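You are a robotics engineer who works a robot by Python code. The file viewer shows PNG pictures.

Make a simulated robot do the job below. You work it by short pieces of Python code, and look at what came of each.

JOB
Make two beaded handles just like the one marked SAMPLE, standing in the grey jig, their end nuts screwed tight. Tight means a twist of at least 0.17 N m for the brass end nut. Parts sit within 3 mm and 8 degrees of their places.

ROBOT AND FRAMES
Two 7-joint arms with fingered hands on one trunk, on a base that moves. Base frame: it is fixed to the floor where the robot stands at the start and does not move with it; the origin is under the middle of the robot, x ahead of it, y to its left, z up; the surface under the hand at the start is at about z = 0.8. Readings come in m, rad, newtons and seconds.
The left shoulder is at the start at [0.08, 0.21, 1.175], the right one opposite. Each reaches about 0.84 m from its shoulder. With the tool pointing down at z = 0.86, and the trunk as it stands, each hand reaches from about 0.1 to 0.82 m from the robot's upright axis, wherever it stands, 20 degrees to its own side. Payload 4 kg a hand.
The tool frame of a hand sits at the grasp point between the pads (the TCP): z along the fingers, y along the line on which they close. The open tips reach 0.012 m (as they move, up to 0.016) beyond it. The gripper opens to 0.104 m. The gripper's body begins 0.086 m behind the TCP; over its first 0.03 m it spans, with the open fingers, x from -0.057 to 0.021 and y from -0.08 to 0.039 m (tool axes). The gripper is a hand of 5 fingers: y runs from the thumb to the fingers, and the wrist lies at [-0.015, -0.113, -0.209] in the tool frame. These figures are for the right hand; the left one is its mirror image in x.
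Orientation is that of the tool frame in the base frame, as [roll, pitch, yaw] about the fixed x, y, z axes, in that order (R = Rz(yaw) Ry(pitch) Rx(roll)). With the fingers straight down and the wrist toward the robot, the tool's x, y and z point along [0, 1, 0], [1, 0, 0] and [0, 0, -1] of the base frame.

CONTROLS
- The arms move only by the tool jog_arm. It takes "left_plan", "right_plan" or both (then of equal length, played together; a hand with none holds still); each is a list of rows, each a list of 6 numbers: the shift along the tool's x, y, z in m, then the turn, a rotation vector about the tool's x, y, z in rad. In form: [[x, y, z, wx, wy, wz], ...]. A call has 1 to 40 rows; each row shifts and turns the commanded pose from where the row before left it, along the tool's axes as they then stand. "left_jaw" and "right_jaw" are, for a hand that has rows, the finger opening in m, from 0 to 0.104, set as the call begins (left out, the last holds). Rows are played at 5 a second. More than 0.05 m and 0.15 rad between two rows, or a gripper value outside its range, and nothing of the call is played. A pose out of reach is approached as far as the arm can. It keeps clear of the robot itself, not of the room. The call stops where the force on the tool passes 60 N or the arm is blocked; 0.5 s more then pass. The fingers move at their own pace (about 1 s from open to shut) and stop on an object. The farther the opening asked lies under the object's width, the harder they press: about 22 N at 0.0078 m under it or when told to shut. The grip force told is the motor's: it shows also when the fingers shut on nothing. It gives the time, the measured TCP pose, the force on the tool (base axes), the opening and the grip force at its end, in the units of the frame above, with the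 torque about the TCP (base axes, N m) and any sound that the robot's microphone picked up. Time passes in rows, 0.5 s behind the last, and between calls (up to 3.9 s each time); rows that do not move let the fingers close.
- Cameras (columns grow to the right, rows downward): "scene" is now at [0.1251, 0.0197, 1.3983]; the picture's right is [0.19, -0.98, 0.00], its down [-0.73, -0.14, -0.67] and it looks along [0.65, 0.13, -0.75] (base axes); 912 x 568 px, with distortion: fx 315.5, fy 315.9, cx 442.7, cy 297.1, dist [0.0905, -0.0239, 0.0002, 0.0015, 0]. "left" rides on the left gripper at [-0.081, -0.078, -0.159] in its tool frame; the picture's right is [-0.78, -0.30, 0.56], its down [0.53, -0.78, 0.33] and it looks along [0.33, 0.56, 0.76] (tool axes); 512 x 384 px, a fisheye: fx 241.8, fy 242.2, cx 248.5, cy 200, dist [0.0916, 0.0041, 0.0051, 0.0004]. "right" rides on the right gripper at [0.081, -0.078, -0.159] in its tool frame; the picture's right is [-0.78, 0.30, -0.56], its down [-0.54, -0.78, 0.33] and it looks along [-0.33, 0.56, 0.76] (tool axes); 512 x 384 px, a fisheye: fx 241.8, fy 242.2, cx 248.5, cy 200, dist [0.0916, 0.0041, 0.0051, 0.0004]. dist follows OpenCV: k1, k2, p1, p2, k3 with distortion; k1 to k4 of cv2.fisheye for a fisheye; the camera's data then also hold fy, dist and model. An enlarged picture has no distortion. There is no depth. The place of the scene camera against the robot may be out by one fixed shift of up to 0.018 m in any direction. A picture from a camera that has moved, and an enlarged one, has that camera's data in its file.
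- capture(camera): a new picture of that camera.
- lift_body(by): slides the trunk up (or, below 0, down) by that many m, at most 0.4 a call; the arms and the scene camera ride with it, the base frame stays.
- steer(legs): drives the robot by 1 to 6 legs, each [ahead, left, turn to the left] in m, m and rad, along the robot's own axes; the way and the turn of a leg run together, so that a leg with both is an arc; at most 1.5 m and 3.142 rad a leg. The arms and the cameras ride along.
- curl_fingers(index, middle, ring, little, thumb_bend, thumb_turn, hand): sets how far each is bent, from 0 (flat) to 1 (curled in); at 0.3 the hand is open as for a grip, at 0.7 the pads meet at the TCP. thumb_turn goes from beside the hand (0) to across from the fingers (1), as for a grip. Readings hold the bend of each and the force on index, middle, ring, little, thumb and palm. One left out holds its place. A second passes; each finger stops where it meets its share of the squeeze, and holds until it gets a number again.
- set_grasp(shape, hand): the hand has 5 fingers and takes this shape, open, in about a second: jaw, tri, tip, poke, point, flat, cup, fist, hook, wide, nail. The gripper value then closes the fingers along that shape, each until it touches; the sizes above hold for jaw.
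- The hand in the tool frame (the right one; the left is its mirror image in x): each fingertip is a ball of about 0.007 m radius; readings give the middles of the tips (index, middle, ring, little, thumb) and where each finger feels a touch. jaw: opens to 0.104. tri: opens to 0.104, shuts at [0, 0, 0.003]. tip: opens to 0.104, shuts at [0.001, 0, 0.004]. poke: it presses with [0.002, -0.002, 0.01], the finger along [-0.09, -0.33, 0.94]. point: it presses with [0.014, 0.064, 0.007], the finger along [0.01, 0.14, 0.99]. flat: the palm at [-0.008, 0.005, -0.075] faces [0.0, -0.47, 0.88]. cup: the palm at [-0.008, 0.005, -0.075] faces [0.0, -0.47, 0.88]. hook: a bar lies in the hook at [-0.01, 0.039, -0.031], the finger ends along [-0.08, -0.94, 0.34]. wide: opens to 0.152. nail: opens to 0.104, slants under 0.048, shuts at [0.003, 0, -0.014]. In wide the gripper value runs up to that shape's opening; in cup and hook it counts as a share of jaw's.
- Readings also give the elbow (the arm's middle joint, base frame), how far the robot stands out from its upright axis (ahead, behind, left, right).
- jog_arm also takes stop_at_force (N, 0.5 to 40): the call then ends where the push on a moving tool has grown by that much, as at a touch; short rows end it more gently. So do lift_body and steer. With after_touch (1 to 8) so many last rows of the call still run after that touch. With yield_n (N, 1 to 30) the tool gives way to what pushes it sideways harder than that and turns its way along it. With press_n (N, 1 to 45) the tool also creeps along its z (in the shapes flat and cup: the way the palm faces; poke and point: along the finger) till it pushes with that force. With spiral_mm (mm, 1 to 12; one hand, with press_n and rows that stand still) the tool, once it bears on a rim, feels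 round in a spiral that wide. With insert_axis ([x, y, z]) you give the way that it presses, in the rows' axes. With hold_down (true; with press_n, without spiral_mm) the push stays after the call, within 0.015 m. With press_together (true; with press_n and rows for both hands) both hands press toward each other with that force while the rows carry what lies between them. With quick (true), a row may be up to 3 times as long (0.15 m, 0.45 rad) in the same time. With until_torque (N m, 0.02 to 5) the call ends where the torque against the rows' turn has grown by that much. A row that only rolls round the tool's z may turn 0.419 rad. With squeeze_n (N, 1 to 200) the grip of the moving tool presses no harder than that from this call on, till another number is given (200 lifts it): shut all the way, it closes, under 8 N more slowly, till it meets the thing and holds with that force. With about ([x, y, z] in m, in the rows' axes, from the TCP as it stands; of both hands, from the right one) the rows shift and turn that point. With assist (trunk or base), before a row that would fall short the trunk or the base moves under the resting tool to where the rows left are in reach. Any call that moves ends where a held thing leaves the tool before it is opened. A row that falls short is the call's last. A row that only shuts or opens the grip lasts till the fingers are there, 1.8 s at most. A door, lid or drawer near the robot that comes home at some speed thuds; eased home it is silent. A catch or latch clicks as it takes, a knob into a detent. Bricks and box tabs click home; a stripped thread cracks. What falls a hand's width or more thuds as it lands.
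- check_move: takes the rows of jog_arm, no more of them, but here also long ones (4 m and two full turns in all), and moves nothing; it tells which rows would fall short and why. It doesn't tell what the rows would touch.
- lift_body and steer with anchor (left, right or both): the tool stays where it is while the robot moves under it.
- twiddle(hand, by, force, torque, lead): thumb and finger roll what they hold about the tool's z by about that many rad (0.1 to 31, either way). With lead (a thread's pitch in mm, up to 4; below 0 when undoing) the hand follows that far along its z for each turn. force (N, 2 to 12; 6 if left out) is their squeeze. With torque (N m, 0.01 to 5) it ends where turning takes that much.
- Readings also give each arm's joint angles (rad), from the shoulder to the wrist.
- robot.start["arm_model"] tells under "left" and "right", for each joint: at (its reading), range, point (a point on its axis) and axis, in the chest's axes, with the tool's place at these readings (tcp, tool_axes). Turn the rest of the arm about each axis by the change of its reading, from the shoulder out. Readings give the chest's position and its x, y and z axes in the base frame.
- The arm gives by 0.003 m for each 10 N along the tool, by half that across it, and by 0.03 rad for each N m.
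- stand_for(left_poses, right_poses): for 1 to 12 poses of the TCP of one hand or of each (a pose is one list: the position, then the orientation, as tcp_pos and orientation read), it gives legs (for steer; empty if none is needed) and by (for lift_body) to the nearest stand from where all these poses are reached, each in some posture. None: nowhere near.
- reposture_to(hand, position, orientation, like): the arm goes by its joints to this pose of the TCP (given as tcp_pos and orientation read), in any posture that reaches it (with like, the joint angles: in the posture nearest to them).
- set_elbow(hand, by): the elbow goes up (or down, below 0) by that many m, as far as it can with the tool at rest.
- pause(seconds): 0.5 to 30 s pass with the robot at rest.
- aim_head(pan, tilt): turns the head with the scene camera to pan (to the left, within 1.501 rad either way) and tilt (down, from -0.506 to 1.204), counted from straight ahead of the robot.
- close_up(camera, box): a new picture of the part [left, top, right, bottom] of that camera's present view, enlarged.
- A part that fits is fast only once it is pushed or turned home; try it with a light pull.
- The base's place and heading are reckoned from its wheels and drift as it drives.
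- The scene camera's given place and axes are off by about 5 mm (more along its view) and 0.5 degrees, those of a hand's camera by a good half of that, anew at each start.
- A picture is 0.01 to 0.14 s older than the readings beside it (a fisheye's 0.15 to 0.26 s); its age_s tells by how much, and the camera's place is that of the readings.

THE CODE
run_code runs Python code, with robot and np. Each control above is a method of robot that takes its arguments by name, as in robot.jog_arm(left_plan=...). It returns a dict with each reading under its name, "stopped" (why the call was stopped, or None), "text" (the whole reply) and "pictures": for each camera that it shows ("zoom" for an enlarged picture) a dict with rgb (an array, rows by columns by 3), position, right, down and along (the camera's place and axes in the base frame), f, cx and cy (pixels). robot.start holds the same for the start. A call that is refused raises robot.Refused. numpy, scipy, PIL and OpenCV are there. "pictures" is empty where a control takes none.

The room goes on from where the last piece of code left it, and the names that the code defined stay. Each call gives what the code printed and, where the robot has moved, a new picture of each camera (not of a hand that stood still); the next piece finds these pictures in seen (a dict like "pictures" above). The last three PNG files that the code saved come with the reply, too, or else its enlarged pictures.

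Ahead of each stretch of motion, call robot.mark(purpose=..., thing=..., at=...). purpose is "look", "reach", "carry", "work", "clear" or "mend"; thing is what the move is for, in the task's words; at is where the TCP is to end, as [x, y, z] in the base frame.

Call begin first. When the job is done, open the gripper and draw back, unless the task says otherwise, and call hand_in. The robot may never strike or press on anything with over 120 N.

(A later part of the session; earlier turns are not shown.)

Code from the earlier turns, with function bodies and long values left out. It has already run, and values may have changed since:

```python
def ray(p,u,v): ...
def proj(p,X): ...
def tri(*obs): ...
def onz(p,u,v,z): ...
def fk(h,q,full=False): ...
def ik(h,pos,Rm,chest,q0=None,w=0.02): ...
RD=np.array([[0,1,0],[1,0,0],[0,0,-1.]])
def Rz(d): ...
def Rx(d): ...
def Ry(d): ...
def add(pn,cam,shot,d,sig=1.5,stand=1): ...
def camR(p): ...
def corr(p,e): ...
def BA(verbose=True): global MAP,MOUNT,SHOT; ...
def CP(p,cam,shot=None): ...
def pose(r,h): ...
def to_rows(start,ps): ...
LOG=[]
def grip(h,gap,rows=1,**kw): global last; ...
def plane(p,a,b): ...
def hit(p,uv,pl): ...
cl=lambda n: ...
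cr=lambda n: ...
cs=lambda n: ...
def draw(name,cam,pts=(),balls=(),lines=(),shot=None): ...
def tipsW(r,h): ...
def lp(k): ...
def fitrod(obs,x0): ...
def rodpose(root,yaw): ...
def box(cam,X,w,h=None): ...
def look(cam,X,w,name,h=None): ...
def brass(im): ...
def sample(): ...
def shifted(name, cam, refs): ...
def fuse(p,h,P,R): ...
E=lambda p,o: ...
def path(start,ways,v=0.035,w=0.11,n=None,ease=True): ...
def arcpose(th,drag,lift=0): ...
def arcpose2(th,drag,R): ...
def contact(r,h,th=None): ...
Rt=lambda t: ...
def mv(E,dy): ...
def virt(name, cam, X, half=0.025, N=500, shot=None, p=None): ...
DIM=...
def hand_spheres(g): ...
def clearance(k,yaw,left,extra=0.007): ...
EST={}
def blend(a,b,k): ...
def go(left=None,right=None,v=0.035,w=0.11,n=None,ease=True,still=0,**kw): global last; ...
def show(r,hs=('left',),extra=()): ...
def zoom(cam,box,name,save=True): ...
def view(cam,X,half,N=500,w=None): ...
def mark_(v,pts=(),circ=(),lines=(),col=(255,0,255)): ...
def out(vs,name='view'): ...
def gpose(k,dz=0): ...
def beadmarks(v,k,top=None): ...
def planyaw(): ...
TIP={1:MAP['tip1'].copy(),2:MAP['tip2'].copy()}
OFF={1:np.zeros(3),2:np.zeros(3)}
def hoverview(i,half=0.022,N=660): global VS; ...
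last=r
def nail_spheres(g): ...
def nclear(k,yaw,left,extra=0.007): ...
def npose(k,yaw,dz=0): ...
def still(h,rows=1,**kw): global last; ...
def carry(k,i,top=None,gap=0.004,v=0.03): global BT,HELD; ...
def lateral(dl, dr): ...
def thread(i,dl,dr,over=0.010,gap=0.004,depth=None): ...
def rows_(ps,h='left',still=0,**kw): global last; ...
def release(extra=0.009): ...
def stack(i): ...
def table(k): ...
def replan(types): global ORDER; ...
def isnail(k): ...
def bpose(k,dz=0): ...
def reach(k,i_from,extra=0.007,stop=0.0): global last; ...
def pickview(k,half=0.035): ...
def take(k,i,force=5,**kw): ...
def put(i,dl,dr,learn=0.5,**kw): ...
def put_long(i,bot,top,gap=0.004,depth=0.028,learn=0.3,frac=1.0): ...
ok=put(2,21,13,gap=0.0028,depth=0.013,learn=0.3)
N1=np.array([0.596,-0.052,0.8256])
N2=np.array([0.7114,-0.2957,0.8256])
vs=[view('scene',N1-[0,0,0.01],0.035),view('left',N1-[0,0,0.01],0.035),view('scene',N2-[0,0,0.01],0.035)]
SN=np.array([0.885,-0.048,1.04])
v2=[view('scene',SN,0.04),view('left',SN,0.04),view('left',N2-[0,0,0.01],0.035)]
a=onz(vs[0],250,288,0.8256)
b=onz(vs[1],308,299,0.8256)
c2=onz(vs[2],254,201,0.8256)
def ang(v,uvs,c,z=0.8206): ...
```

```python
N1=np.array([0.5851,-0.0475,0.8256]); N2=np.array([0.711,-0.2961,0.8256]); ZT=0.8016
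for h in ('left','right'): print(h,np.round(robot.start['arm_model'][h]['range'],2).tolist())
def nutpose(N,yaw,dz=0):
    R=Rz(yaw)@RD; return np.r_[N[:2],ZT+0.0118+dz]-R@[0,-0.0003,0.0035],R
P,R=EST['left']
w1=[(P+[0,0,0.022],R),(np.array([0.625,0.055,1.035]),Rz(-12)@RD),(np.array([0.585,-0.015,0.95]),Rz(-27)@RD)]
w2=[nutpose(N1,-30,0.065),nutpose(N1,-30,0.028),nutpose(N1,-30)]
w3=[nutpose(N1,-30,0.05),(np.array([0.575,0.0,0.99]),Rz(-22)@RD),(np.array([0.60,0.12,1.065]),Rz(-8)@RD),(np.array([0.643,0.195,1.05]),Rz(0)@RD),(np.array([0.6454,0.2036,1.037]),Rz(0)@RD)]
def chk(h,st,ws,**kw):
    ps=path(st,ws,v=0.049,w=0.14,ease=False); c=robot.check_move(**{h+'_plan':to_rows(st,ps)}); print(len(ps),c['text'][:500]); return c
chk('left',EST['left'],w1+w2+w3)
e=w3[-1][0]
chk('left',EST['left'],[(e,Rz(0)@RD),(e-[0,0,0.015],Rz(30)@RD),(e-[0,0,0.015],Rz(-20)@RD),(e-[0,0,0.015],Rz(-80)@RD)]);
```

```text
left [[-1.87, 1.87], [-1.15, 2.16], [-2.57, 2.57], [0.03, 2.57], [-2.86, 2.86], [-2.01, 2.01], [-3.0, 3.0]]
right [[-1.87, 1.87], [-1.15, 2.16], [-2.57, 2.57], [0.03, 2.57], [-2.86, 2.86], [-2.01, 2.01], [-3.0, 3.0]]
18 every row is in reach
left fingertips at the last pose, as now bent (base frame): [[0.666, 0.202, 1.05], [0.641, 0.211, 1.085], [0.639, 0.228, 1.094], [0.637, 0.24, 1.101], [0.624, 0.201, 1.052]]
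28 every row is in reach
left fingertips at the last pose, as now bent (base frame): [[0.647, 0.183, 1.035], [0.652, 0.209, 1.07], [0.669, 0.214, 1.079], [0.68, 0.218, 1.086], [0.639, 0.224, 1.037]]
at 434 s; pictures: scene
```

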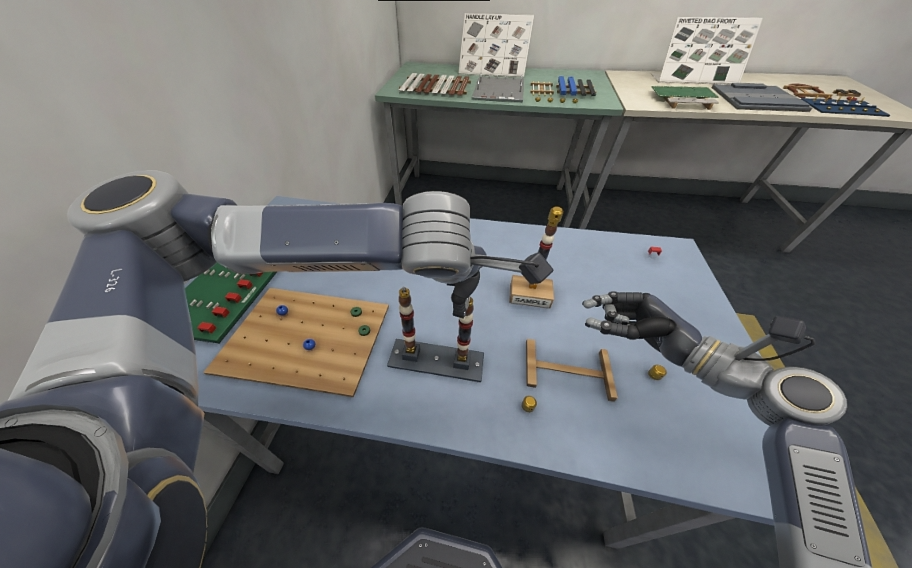

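```python
robot.mark(purpose='reach',thing='brass end nut (near one)',at=list(map(float,nutpose(N1,-30)[0])))
r=go(left=w1,v=0.034)
last=robot.set_grasp(shape='tip',hand='left')
r=go(left=w2,v=0.02,left_jaw=0.033,ease='cos',still=1)
def nutview(N,h,cams):
    vs=[view(c,N-[0,0,0.01],0.035) for c in cams]
    for v in vs:
        mark_(v,circ=[(N,0.009)],col=(0,255,0))
        for t in (0,4): mark_(v,pts=[tipsW(last,h)[t]])
    out(vs); return vs
vs=nutview(N1,'left',('left','scene'))
```

```text
t 435.7 stopped None
  left pos [0.5858, -0.0161, 0.9498] F [-0.1, -0.5, -0.6] T [-0.02, 0.01, 0.03] gap 0.0265 gf 0.0 ff [0.1, 0.0, 0.1, 0.0, 0.0, 0.1]
   err left [ 0.8 -1.1 -0.2] [ 0.09 -0.08  0.25] 
t 439.4 stopped None
  left pos [0.585, -0.0474, 0.8161] F [0.1, -0.5, -0.1] T [-0.02, 0.0, 0.02] gap 0.0347 gf 0.0 ff [0.0, 0.0, 0.0, 0.1, 0.1, 0.1]
   err left [-0.4  0.3 -0.8] [ 0.23 -0.17 -0.07]
at 439 s; pictures: scene, left, view.png
```

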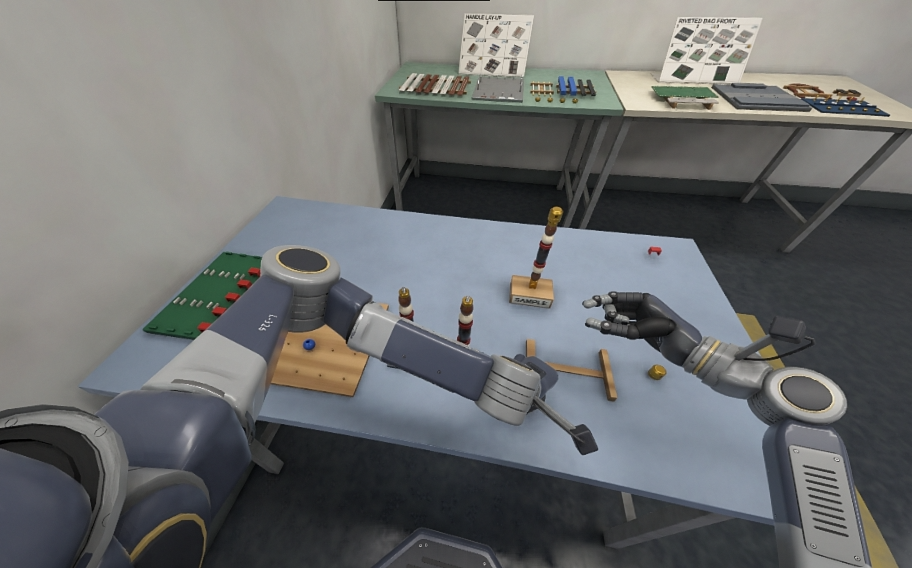

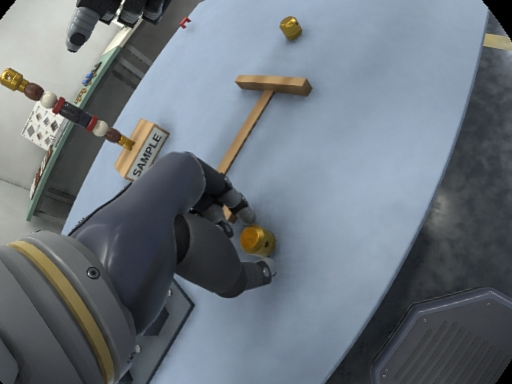

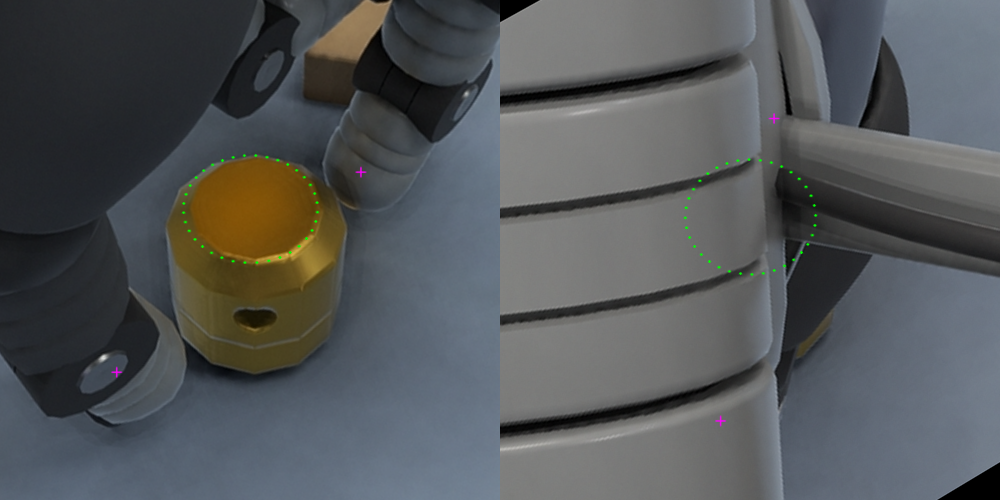

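```python
DIM['nut']=(0.0125,0.024)
r=grip('left',0.0,rows=2,squeeze_n=9); o=contact(r,'left')
if o is not None and r['left_finger forces'][0]>5:
    P,R=EST['left']; HELD='nut1'; BT=R.T@(N1-P); BT[:2]=0.5*BT[:2]+0.5*np.array([0,-0.0003]); print(BT)
    Rh=Rz(0)@RD; end=TIP[1]+OFF[1]+[0,0,0.005+0.024]-Rh@BT; print(end)
    robot.mark(purpose='carry',thing='brass end nut onto the left rod',at=list(map(float,end-[0,0,0.008])))
    r=go(left=[nutpose(N1,-30,0.02),nutpose(N1,-30,0.06)]+w3[1:3]+[(end+[-0.003,-0.012,0.014],Rh),(end,Rh)],v=0.03,ease='cos',still=2); contact(r,'left'); hoverview(1)
```

```text
t 441.1 stopped None
  left pos [0.5851, -0.0474, 0.8162] F [-0.7, -0.1, 1.5] T [-0.02, 0.0, 0.01] gap 0.0209 gf 8.9 ff [8.0, 0.0, 0.1, 0.0, 7.6, 0.0]
    left_mean force [0.18, 0.07, 0.39]
    left_fingertips [[-0.0001, 0.017, 0.0048], [0.0084, -0.004, -0.0541], [0.0241, -0.0073, -0.0617], [0.0353, -0.0079, -0.0659], [-0.0001, -0.0175, 0.0024]]
    left_touch [[-0.0006, 0.0129, 0.0038], None, None, None, [-0.0007, -0.0125, 0.0037]]
offsets [[-0.5 -4.1 -1. ]
 [-0.6  5.   1.3]]
[ 0.     -0.0002 -0.0089]
[0.6452 0.2032 1.0387]
t 446.3 stopped None
  left pos [0.6448, 0.204, 1.0401] F [0.0, 0.8, -1.6] T [-0.04, 0.01, 0.0] gap 0.0204 gf 8.9 ff [7.5, 0.0, 0.0, 0.0, 7.4, 0.0]
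    left_mean force [-0.15, 0.03, -0.6]
    left_touch [[0.0004, 0.0122, 0.0039], None, None, None, [-0.0007, -0.012, 0.0025]]
   err left [-0.4  0.8  1.4] [-0.11 -0.03 -0.1 ] 
offsets [[ 0.5 -4.8 -0.9]
 [-0.6  5.5  0.1]]
px/mm 12.692307692307692 pred top px [array([316.7, 186.5]), array([322.3,  93.8])] tip px [array([330. , 410.2]), array([330. , 479.8])]
at 446 s; pictures: scene, left, view.png
```

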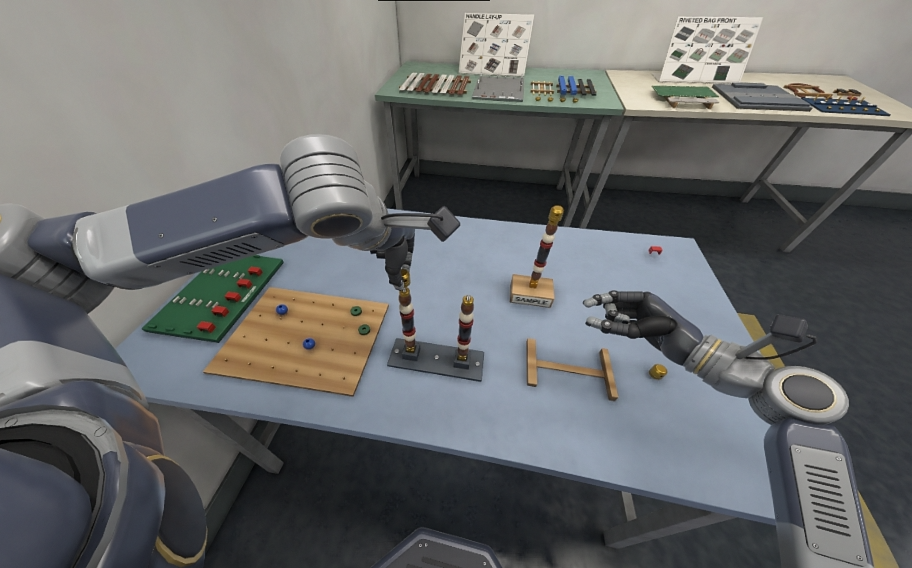

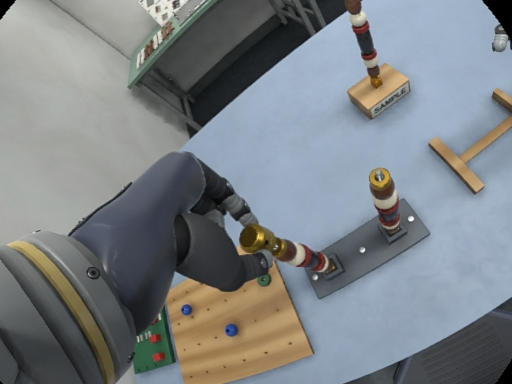

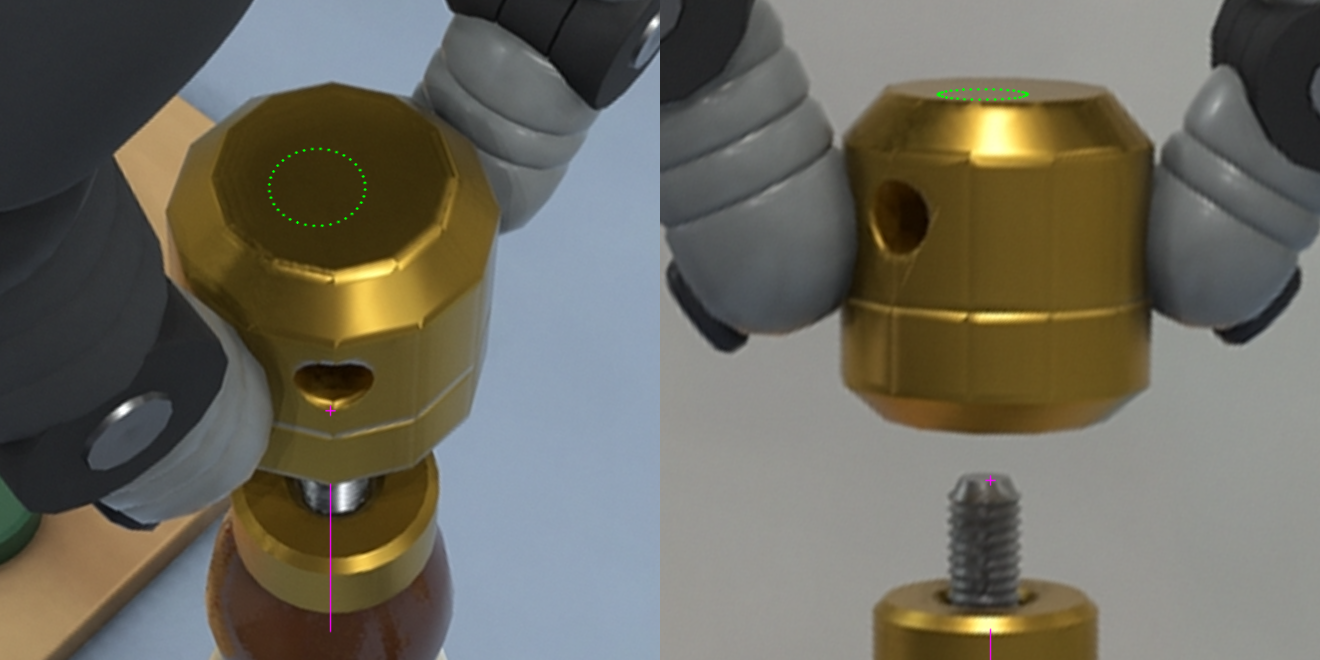

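```python
o=lateral(-3,12); print(o*1000); P,R=EST['left']
ps=[(P-o-[0,0,z],R) for z in (0.0015,0.003,0.004,0.005,0.006,0.007,0.008,0.009,0.010)]
r=rows_(ps,stop_at_force=2.0); contact(r,'left')
def nutlook(i,cams=('left','right'),name='nut'):
    global VS
    VS=[view(c,TIP[i]+[0,0,0.004],0.026,660) for c in cams]; out(VS,name)
nutlook(1)
```

```text
[1.0997 1.4013 0.    ]
t 448.3 stopped None
  left pos [0.6439, 0.2025, 1.0278] F [-0.8, 0.1, -0.6] T [-0.03, -0.03, -0.02] gap 0.0204 gf 9.1 ff [7.6, 0.1, 0.0, 0.0, 7.3, 0.0]
    left_touch [[0.0005, 0.0126, 0.0036], None, None, None, [0.0003, -0.0119, 0.0026]]
   err [-0.1  0.4 -1.3] 
offsets [[ 0.6 -4.4 -1.2]
 [ 0.4  5.6  0.2]]
at 448 s; pictures: scene, left, nut.png
```

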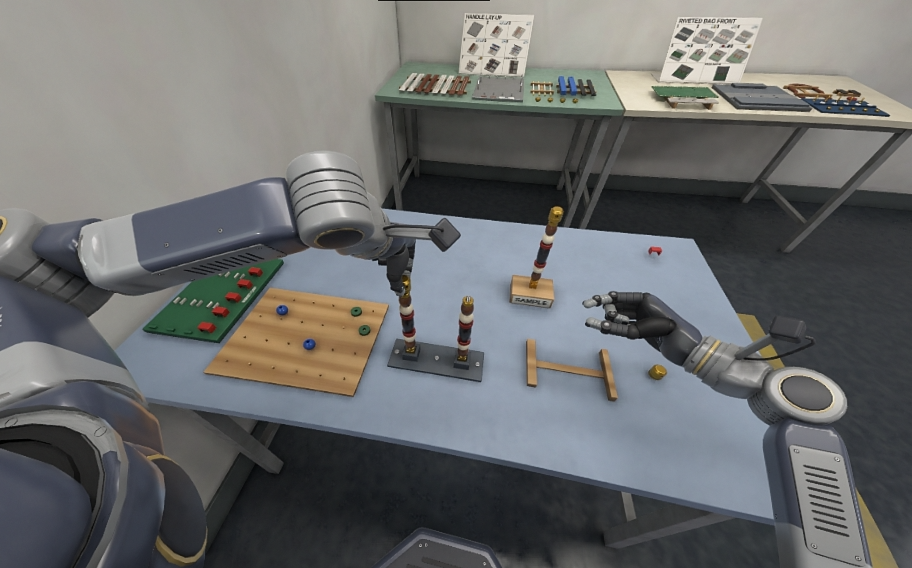

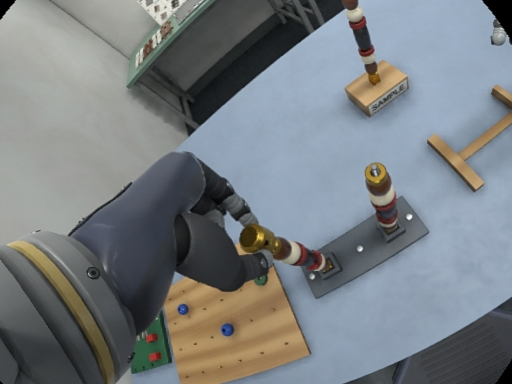

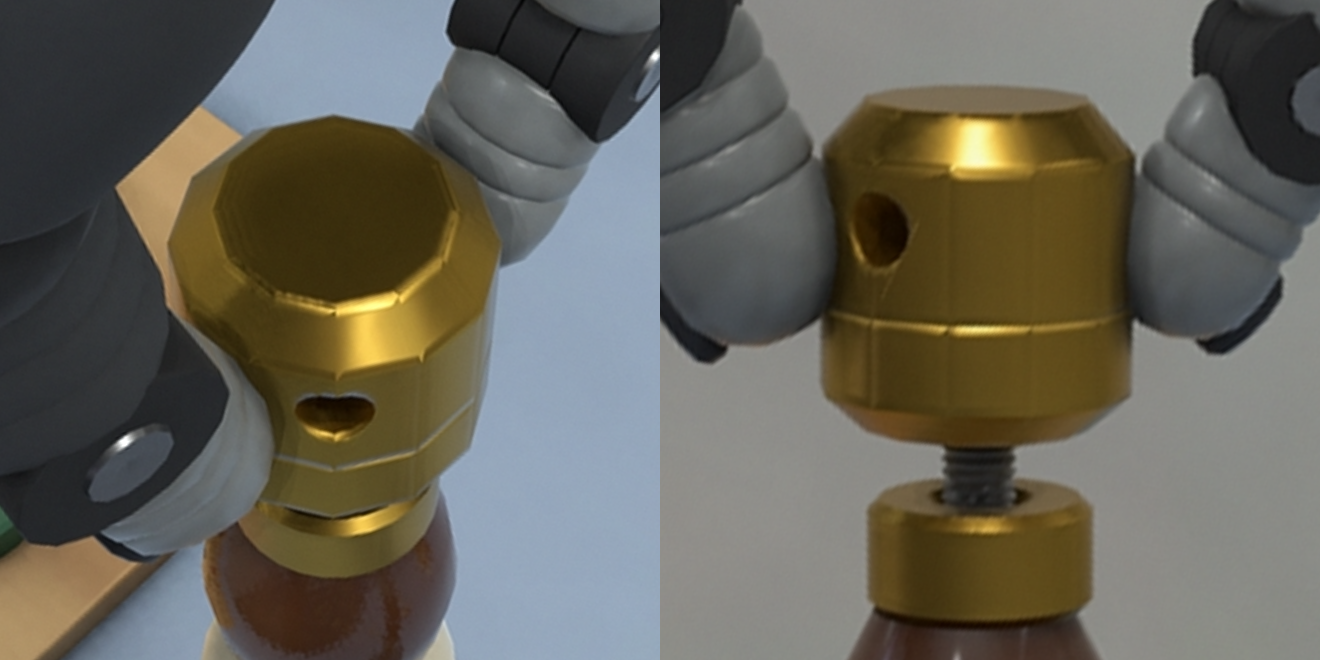

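```python
P,R=EST['left']
ps=[(P-[0,0,z],R) for z in np.arange(1,9)*0.0006]
r=rows_(ps,stop_at_force=2.0); contact(r,'left'); print(r['text']); nutlook(1)
```

```text
t 449.6 stopped stopped in row 4 (left hand): the force on the tool changed by as much as was asked; the commanded pose now lies on the row's line, as far along as the tool got
  left pos [0.6443, 0.2023, 1.0278] F [0.9, 0.0, -0.2] T [0.01, -0.04, 0.03] gap 0.0204 gf 9.5 ff [7.4, 0.0, 0.0, 0.0, 7.3, 0.0]
    left_touch [[0.0006, 0.0128, 0.0039], None, None, None, [0.0007, -0.0121, 0.0025]]
   err [0.3 0.1 3.9] ODD
offsets [[ 0.7 -4.2 -0.9]
 [ 0.8  5.4  0.1]]
clock: 449.6
left_tcp_pos: [0.6443, 0.2023, 1.0278]
left_orientation: [3.141, 0.002, 1.569]
left_force: [0.9, 0.0, -0.2]
left_torque: [0.01, -0.04, 0.03]
left_finger_gap: 0.0204
left_finger_force: 9.5
left_shape: tip
left_bend: [0.62, 1.0, 1.0, 1.0, 0.63, 1.0]
left_finger forces: [7.4, 0.0, 0.0, 0.0, 7.3, 0.0]
left_fingertips: [[-0.0001, 0.017, 0.0048], [0.0083, -0.0031, -0.0579], [0.0245, -0.0045, -0.0649], [0.0369, -0.0058, -0.0699], [-0.0001, -0.0175, 0.0024]]
left_touch: [[0.0006, 0.0128, 0.0039], -, -, -, [0.0007, -0.0121, 0.0025]]
left_joint angles: [0.855, 1.581, -1.299, 2.051, 1.108, -1.55, 1.143]
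left_elbow: [0.4448, 0.4991, 1.1737]
right_tcp_pos: [0.6802, -0.1107, 0.9898]
right_orientation: [3.125, -1.394, 1.587]
right_force: [-0.8, 0.3, -0.2]
right_torque: [0.01, -0.04, -0.01]
right_finger_gap: 0.0221
right_finger_force: 0.1
right_shape: tip
right_bend: [0.6, 0.93, 0.95, 0.96, 0.61, 1.0]
right_finger forces: [0.0, 0.0, 0.1, 0.0, 0.0, 0.1]
right_fingertips: [[-0.0005, 0.019, 0.0033], [-0.0097, -0.0039, -0.0471], [-0.0255, -0.0069, -0.0564], [-0.0362, -0.0076, -0.0628], [0.0001, -0.0203, 0.0028]]
right_joint angles: [1.325, 0.536, -1.152, 1.651, 1.749, -1.07, 0.295]
right_elbow: [0.281, -0.3066, 0.9109]
left joints allow a turn about the tool's z of: [3.316, -1.571]
trunk travel left (down, up): [-0.549, 0.291]
robot x, y, heading: [0.1842, 0.05, 0.006]
stands out: [0.541, 0.27, 0.515, 0.427]
chest position: [0.1855, 0.049, 1.174]
chest axes: [[1.0, 0.0015, -0.0022], [-0.0015, 1.0, 0.0001], [0.0022, -0.0001, 1.0]]
head pan, tilt: [0.195, 0.84]
stopped in row 4 (left hand): the force on the tool changed by as much as was asked; the commanded pose now lies on the row's line, as far along as the tool got
at 450 s; pictures: scene, nut.png
```

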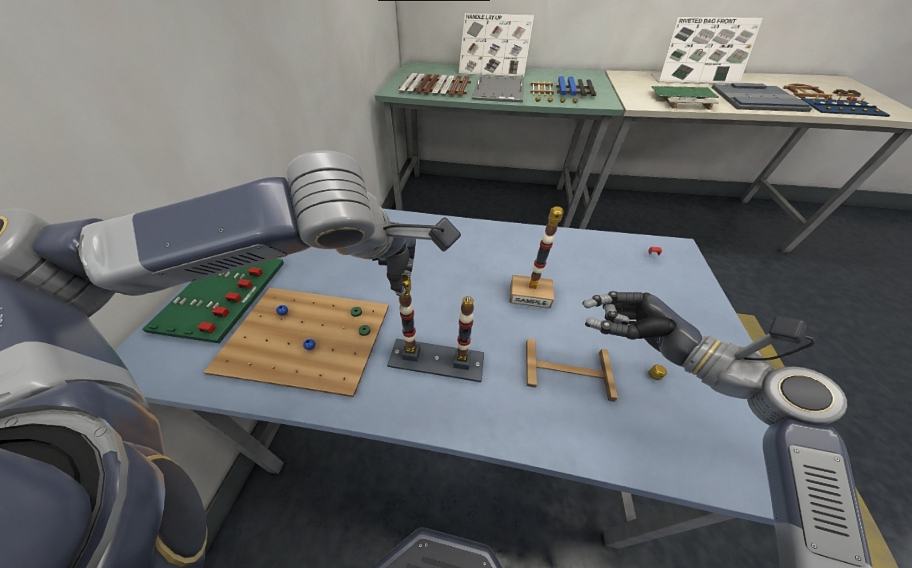

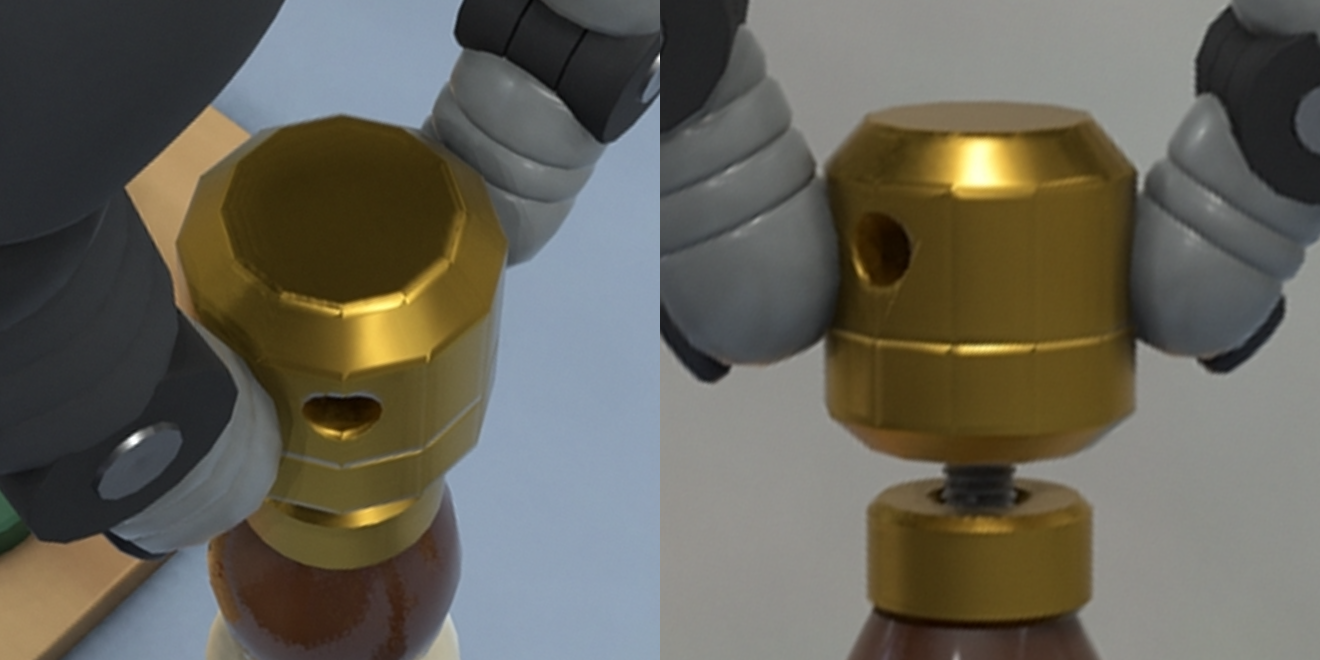

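```python
robot.mark(purpose='work',thing='screw the brass end nut down on the left rod',at=list(map(float,EST['left'][0]-[0,0,0.004])))
def tw(h,**kw):
    global last
    r=robot.twiddle(hand=h,**kw); last=r; LOG.append(r); EST[h]=pose(r,h)
    print('\n'.join(l for l in r['text'].split('\n') if not l.startswith(('right_' if h=='left' else 'left_','trunk','robot x','stands','chest','head')))); return r
r=tw('left',by=6.5,force=6,torque=0.1,lead=1.0); nutlook(1)
```

```text
clock: 472.0
left_tcp_pos: [0.6432, 0.2026, 1.028]
left_orientation: [3.141, 0.002, 1.569]
left_force: [-0.1, 0.1, -0.4]
left_torque: [0.02, 0.0, 0.0]
left_finger_gap: 0.028
left_finger_force: 0.1
left_shape: tip
left_bend: [0.58, 0.95, 0.97, 0.99, 0.59, 1.0]
left_finger forces: [0.0, 0.0, 0.1, 0.0, 0.0, 0.1]
left_fingertips: [[0.0002, 0.0208, 0.0036], [0.008, -0.0031, -0.0512], [0.0253, -0.0064, -0.0596], [0.036, -0.0071, -0.0656], [-0.0009, -0.0216, 0.0027]]
left_joint angles: [0.855, 1.58, -1.3, 2.053, 1.107, -1.548, 1.145]
left_elbow: [0.4461, 0.4989, 1.1721]
fingers rolled: 6.475
strokes: 11
at 472 s; pictures: scene, left, nut.png
```

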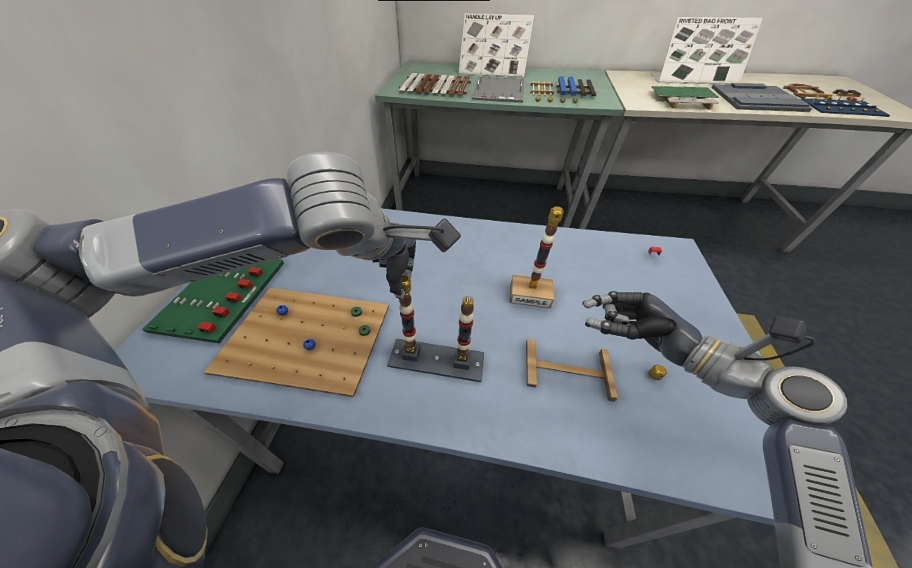

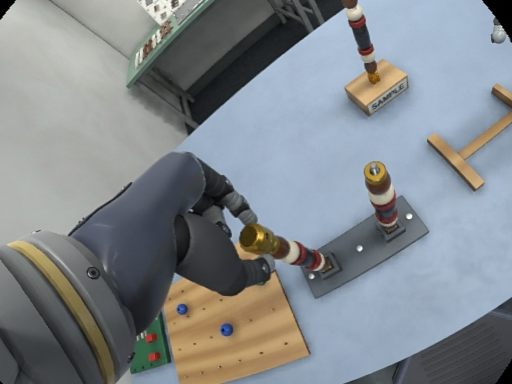

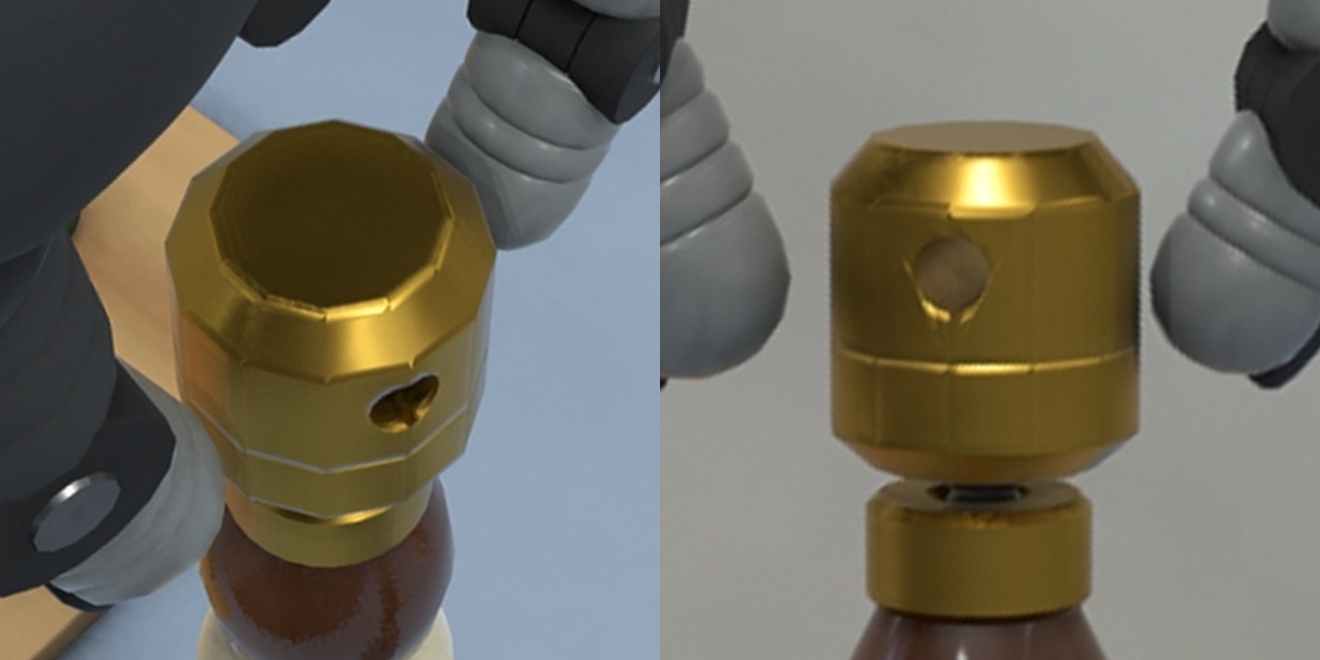

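```python
r=tw('left',by=16,force=8,torque=0.22,lead=1.5); nutlook(1)
```

```text
clock: 514.2
left_tcp_pos: [0.6444, 0.2023, 1.024]
left_orientation: [3.141, 0.002, 1.569]
left_force: [-1.5, 0.5, 1.0]
left_mean force: [0.1, -0.24, 0.11]
left_torque: [0.0, 0.0, -0.01]
left_finger_gap: 0.027
left_finger_force: 0.1
left_shape: tip
left_bend: [0.61, 0.95, 0.98, 0.99, 0.63, 1.0]
left_finger forces: [0.1, 0.1, 0.0, 0.0, 0.1, 0.0]
left_fingertips: [[-0.0081, 0.0183, 0.0042], [0.008, -0.0031, -0.0512], [0.0253, -0.0064, -0.0596], [0.0371, -0.0064, -0.0653], [0.0068, -0.0196, 0.0031]]
left_joint angles: [0.859, 1.569, -1.311, 2.056, 1.094, -1.543, 1.147]
left_elbow: [0.44, 0.4984, 1.1682]
fingers rolled: 16.022
strokes: 20
at 514 s; pictures: scene, left, nut.png
```

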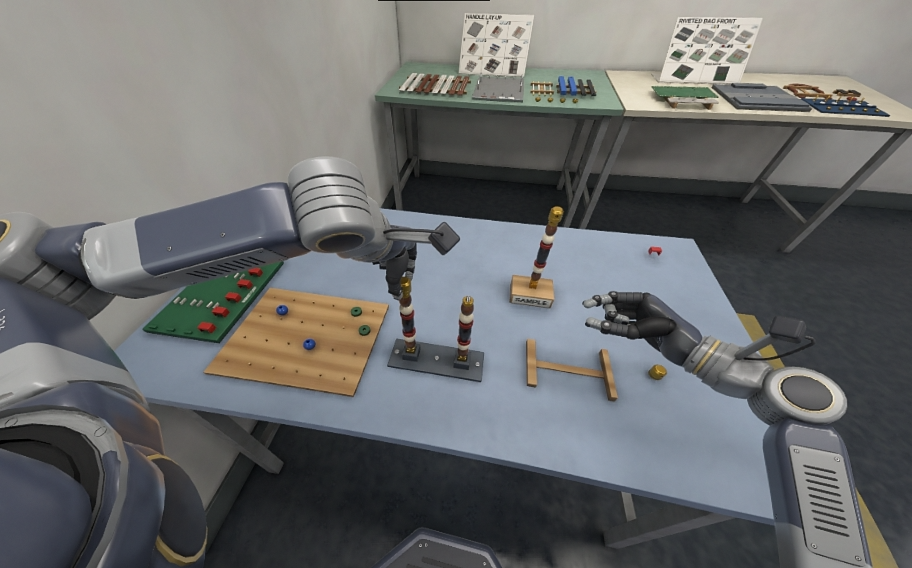

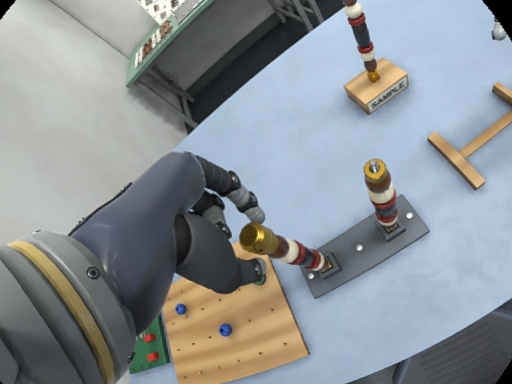

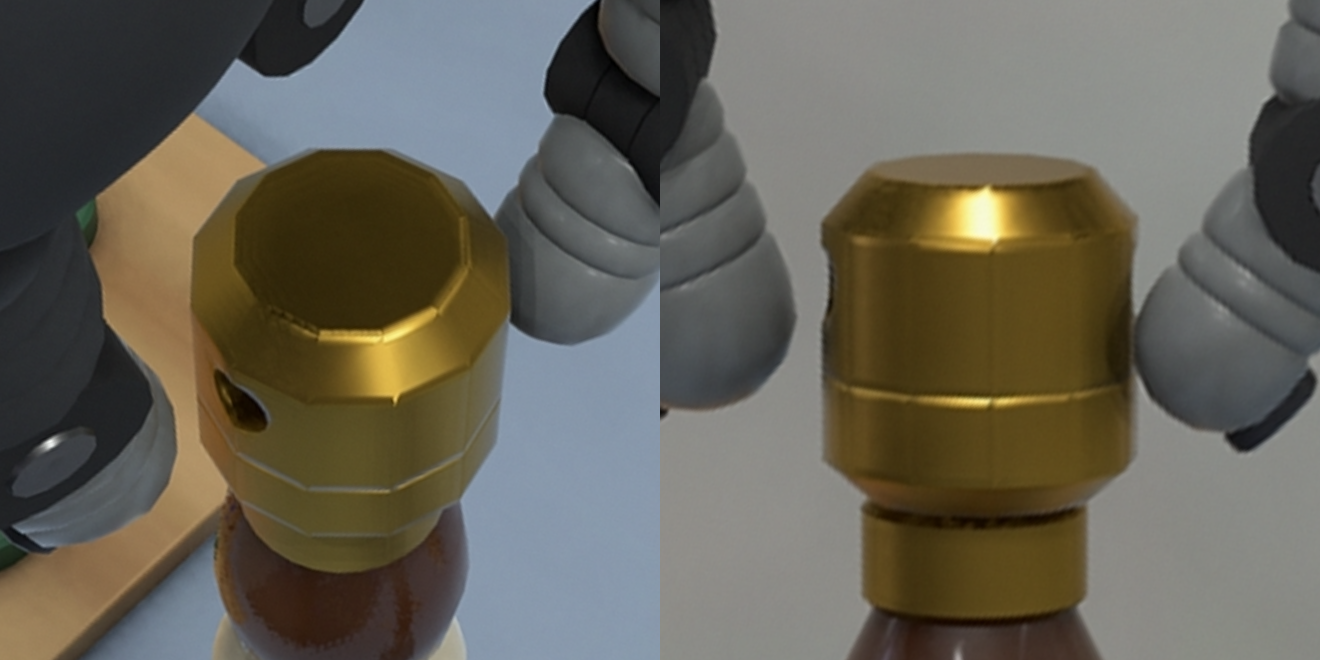

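```python
r=tw('left',by=4,force=10,torque=0.22,lead=1.0); nutlook(1)
```

```text
clock: 523.6
left_tcp_pos: [0.6445, 0.2021, 1.0235]
left_orientation: [3.141, 0.002, 1.569]
left_force: [1.0, 0.3, 0.2]
left_mean force: [0.01, 0.18, 0.18]
left_torque: [-0.03, -0.02, 0.02]
left_finger_gap: 0.0265
left_finger_force: 0.0
left_shape: tip
left_bend: [0.58, 0.95, 0.97, 0.98, 0.63, 1.0]
left_finger forces: [0.0, 0.0, 0.1, 0.0, 0.0, 0.0]
left_fingertips: [[-0.0053, 0.0226, 0.0041], [0.0087, -0.0025, -0.05], [0.0253, -0.0064, -0.0596], [0.0371, -0.0064, -0.0653], [0.0044, -0.0204, 0.0028]]
left_joint angles: [0.859, 1.569, -1.312, 2.056, 1.093, -1.543, 1.147]
left_elbow: [0.4449, 0.4981, 1.168]
fingers rolled: 4.067
strokes: 3
at 524 s; pictures: scene, nut.png
```

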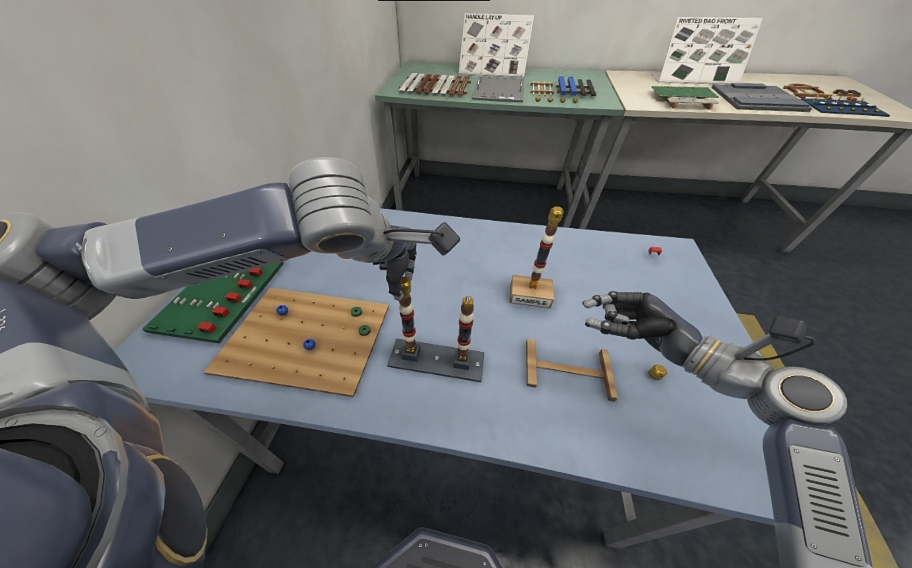

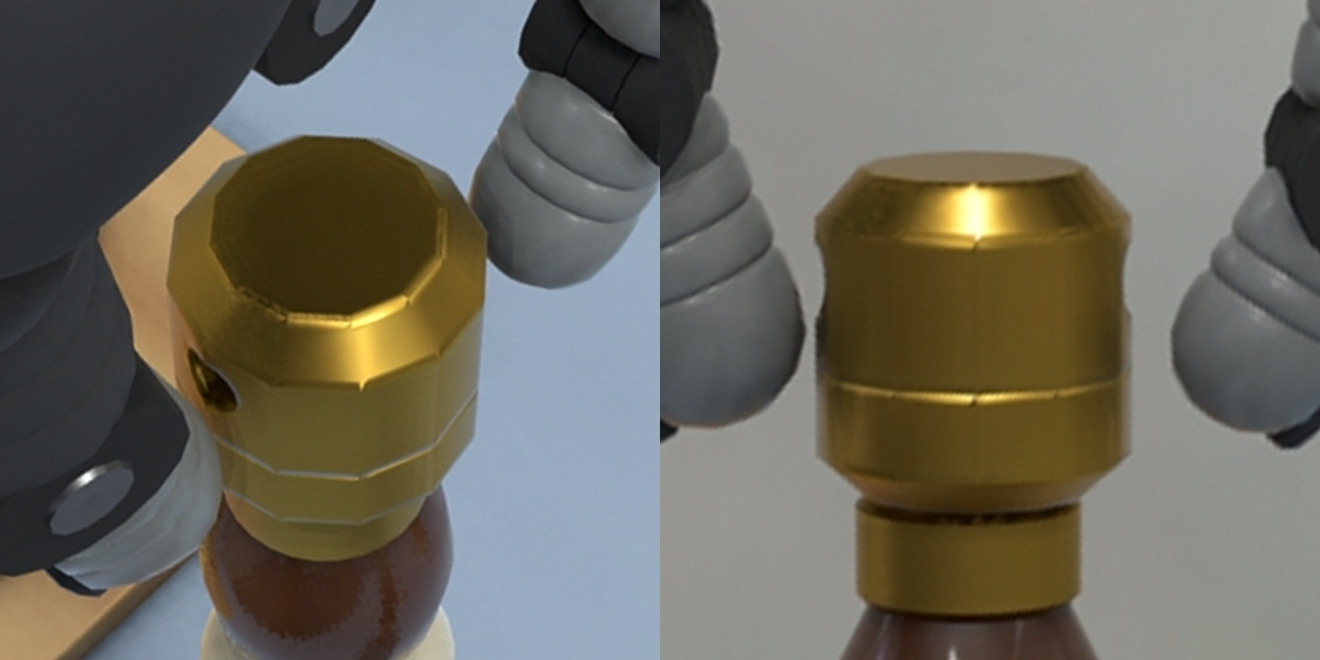

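```python
r=grip('left',0.0,rows=2,squeeze_n=200); contact(r,'left')
def twist(h,step,n,tq,**kw):
    global last
    r=robot.jog_arm(**{h+'_plan':[[0,0,0,0,0,step]]*n},until_torque=tq,**kw); last=r; LOG.append(r); EST[h]=pose(r,h)
    print('\n'.join(l for l in r['text'].split('\n') if not l.startswith(('right_' if h=='left' else 'left_','trunk','robot x','stands','chest','head')))); return r
if r['left_finger forces'][0]>10:
    r=twist('left',0.04,22,0.2)
nutlook(1)
```

```text
t 525.0 stopped None
  left pos [0.6436, 0.2026, 1.0237] F [0.3, -0.2, 0.3] T [-0.04, -0.03, 0.01] gap 0.0176 gf 22.4 ff [20.1, 0.1, 0.0, 0.0, 20.0, 0.0]
    left_mean force [0.17, -0.08, 0.23]
    left_fingertips [[0.0004, 0.0177, 0.005], [0.0091, -0.0042, -0.0547], [0.0253, -0.0067, -0.0621], [0.0364, -0.0073, -0.0672], [0.0013, -0.0156, 0.0033]]
    left_touch [[-0.0003, 0.0127, 0.0045], None, None, None, [0.0009, -0.0116, 0.0027]]
offsets [[-0.7 -5.  -0.5]
 [-0.4  4.  -0.6]]
clock: 529.9
left_tcp_pos: [0.644, 0.2035, 1.0238]
left_orientation: [-3.139, 0.0, 1.121]
left_force: [0.9, -0.6, -0.2]
left_torque: [-0.02, -0.02, 0.25]
left_finger_gap: 0.0176
left_finger_force: 22.0
left_shape: tip
left_bend: [0.62, 1.0, 1.0, 1.0, 0.63, 1.0]
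left_finger forces: [20.1, 0.1, 0.1, 0.0, 20.1, 0.0]
left_fingertips: [[0.0004, 0.0177, 0.005], [0.0092, -0.002, -0.059], [0.0243, -0.0041, -0.0653], [0.0374, -0.0046, -0.0711], [-0.0001, -0.0164, 0.0039]]
left_touch: [[0.0003, 0.0127, 0.0041], -, -, -, [-0.0007, -0.0107, 0.0033]]
left_joint angles: [0.983, 1.484, -1.265, 2.002, 1.279, -1.332, 0.55]
left_elbow: [0.4141, 0.519, 1.1436]
left joints allow a turn about the tool's z of: [2.967, -2.269]
stopped in row 12 (left hand): the torque grew by the amount asked; the commanded pose is now the measured one
at 530 s; pictures: scene, left, nut.png
```

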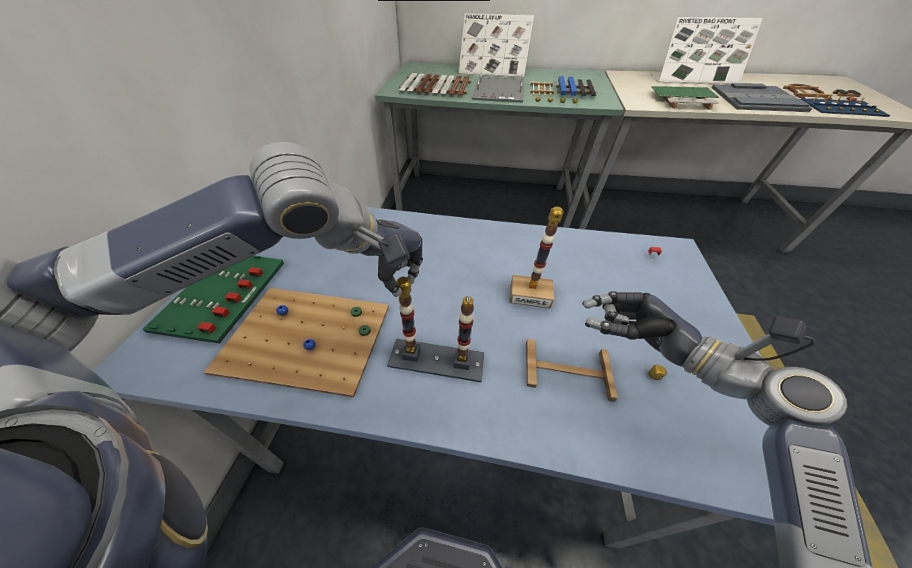

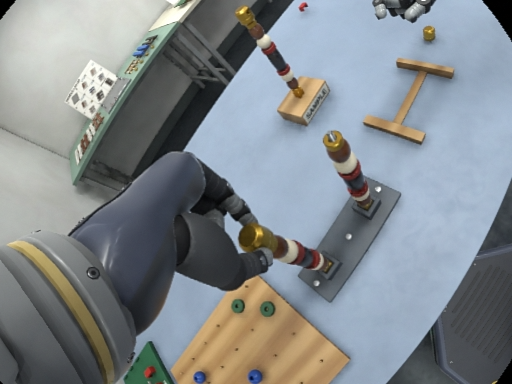

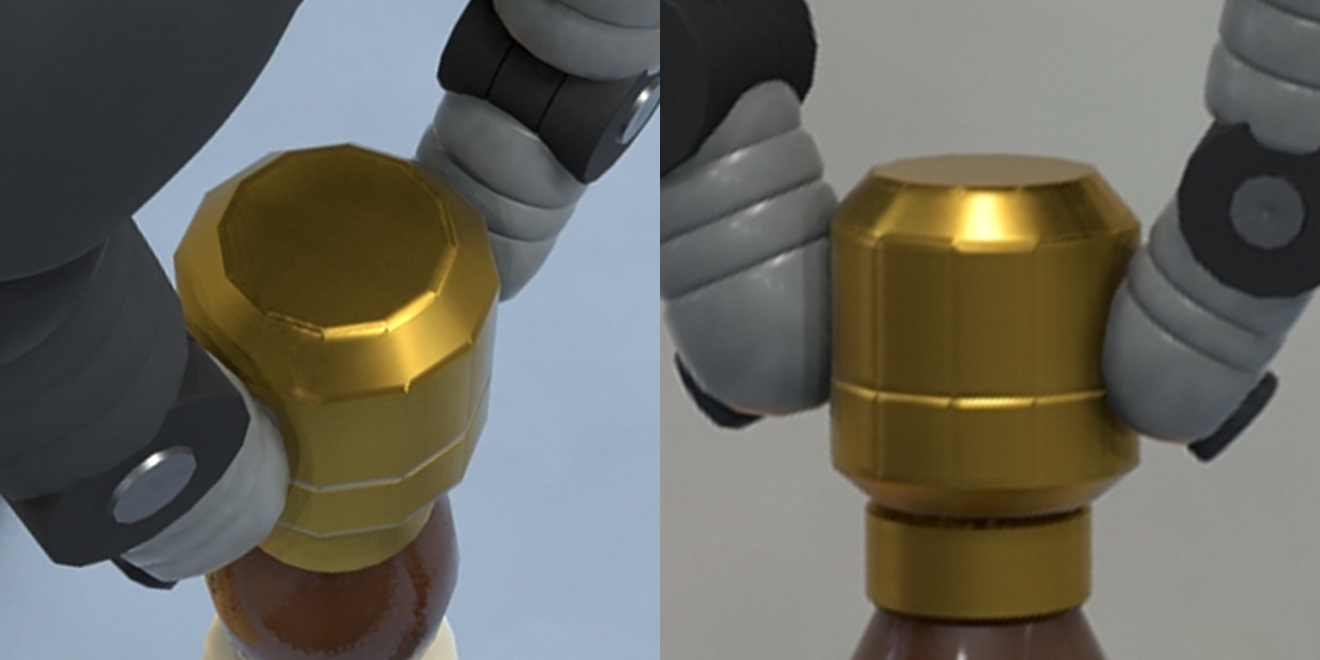

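```python
c=robot.capture(camera='scene'); print([k for k in c]); 
Ts=[]
for j in range(3):
    r=robot.pause(seconds=0.5); last=r; Ts.append(r['left_torque']); print(r['clock'],r['left_torque'],r.get('left_mean force'),r.get('heard'))
print(np.mean(Ts,0))
```

```text
['stopped', 'text', 'taken', 'pictures']
530.4 [-0.03, -0.03, 0.21] [0.09, -0.14, -0.36] None
531.0 [0.04, -0.01, 0.23] [0.53, -0.35, -0.15] None
531.5 [-0.02, -0.04, 0.19] [-0.06, -0.19, 0.32] None
[-0.0033 -0.0267  0.21  ]
at 531 s; pictures: scene
```

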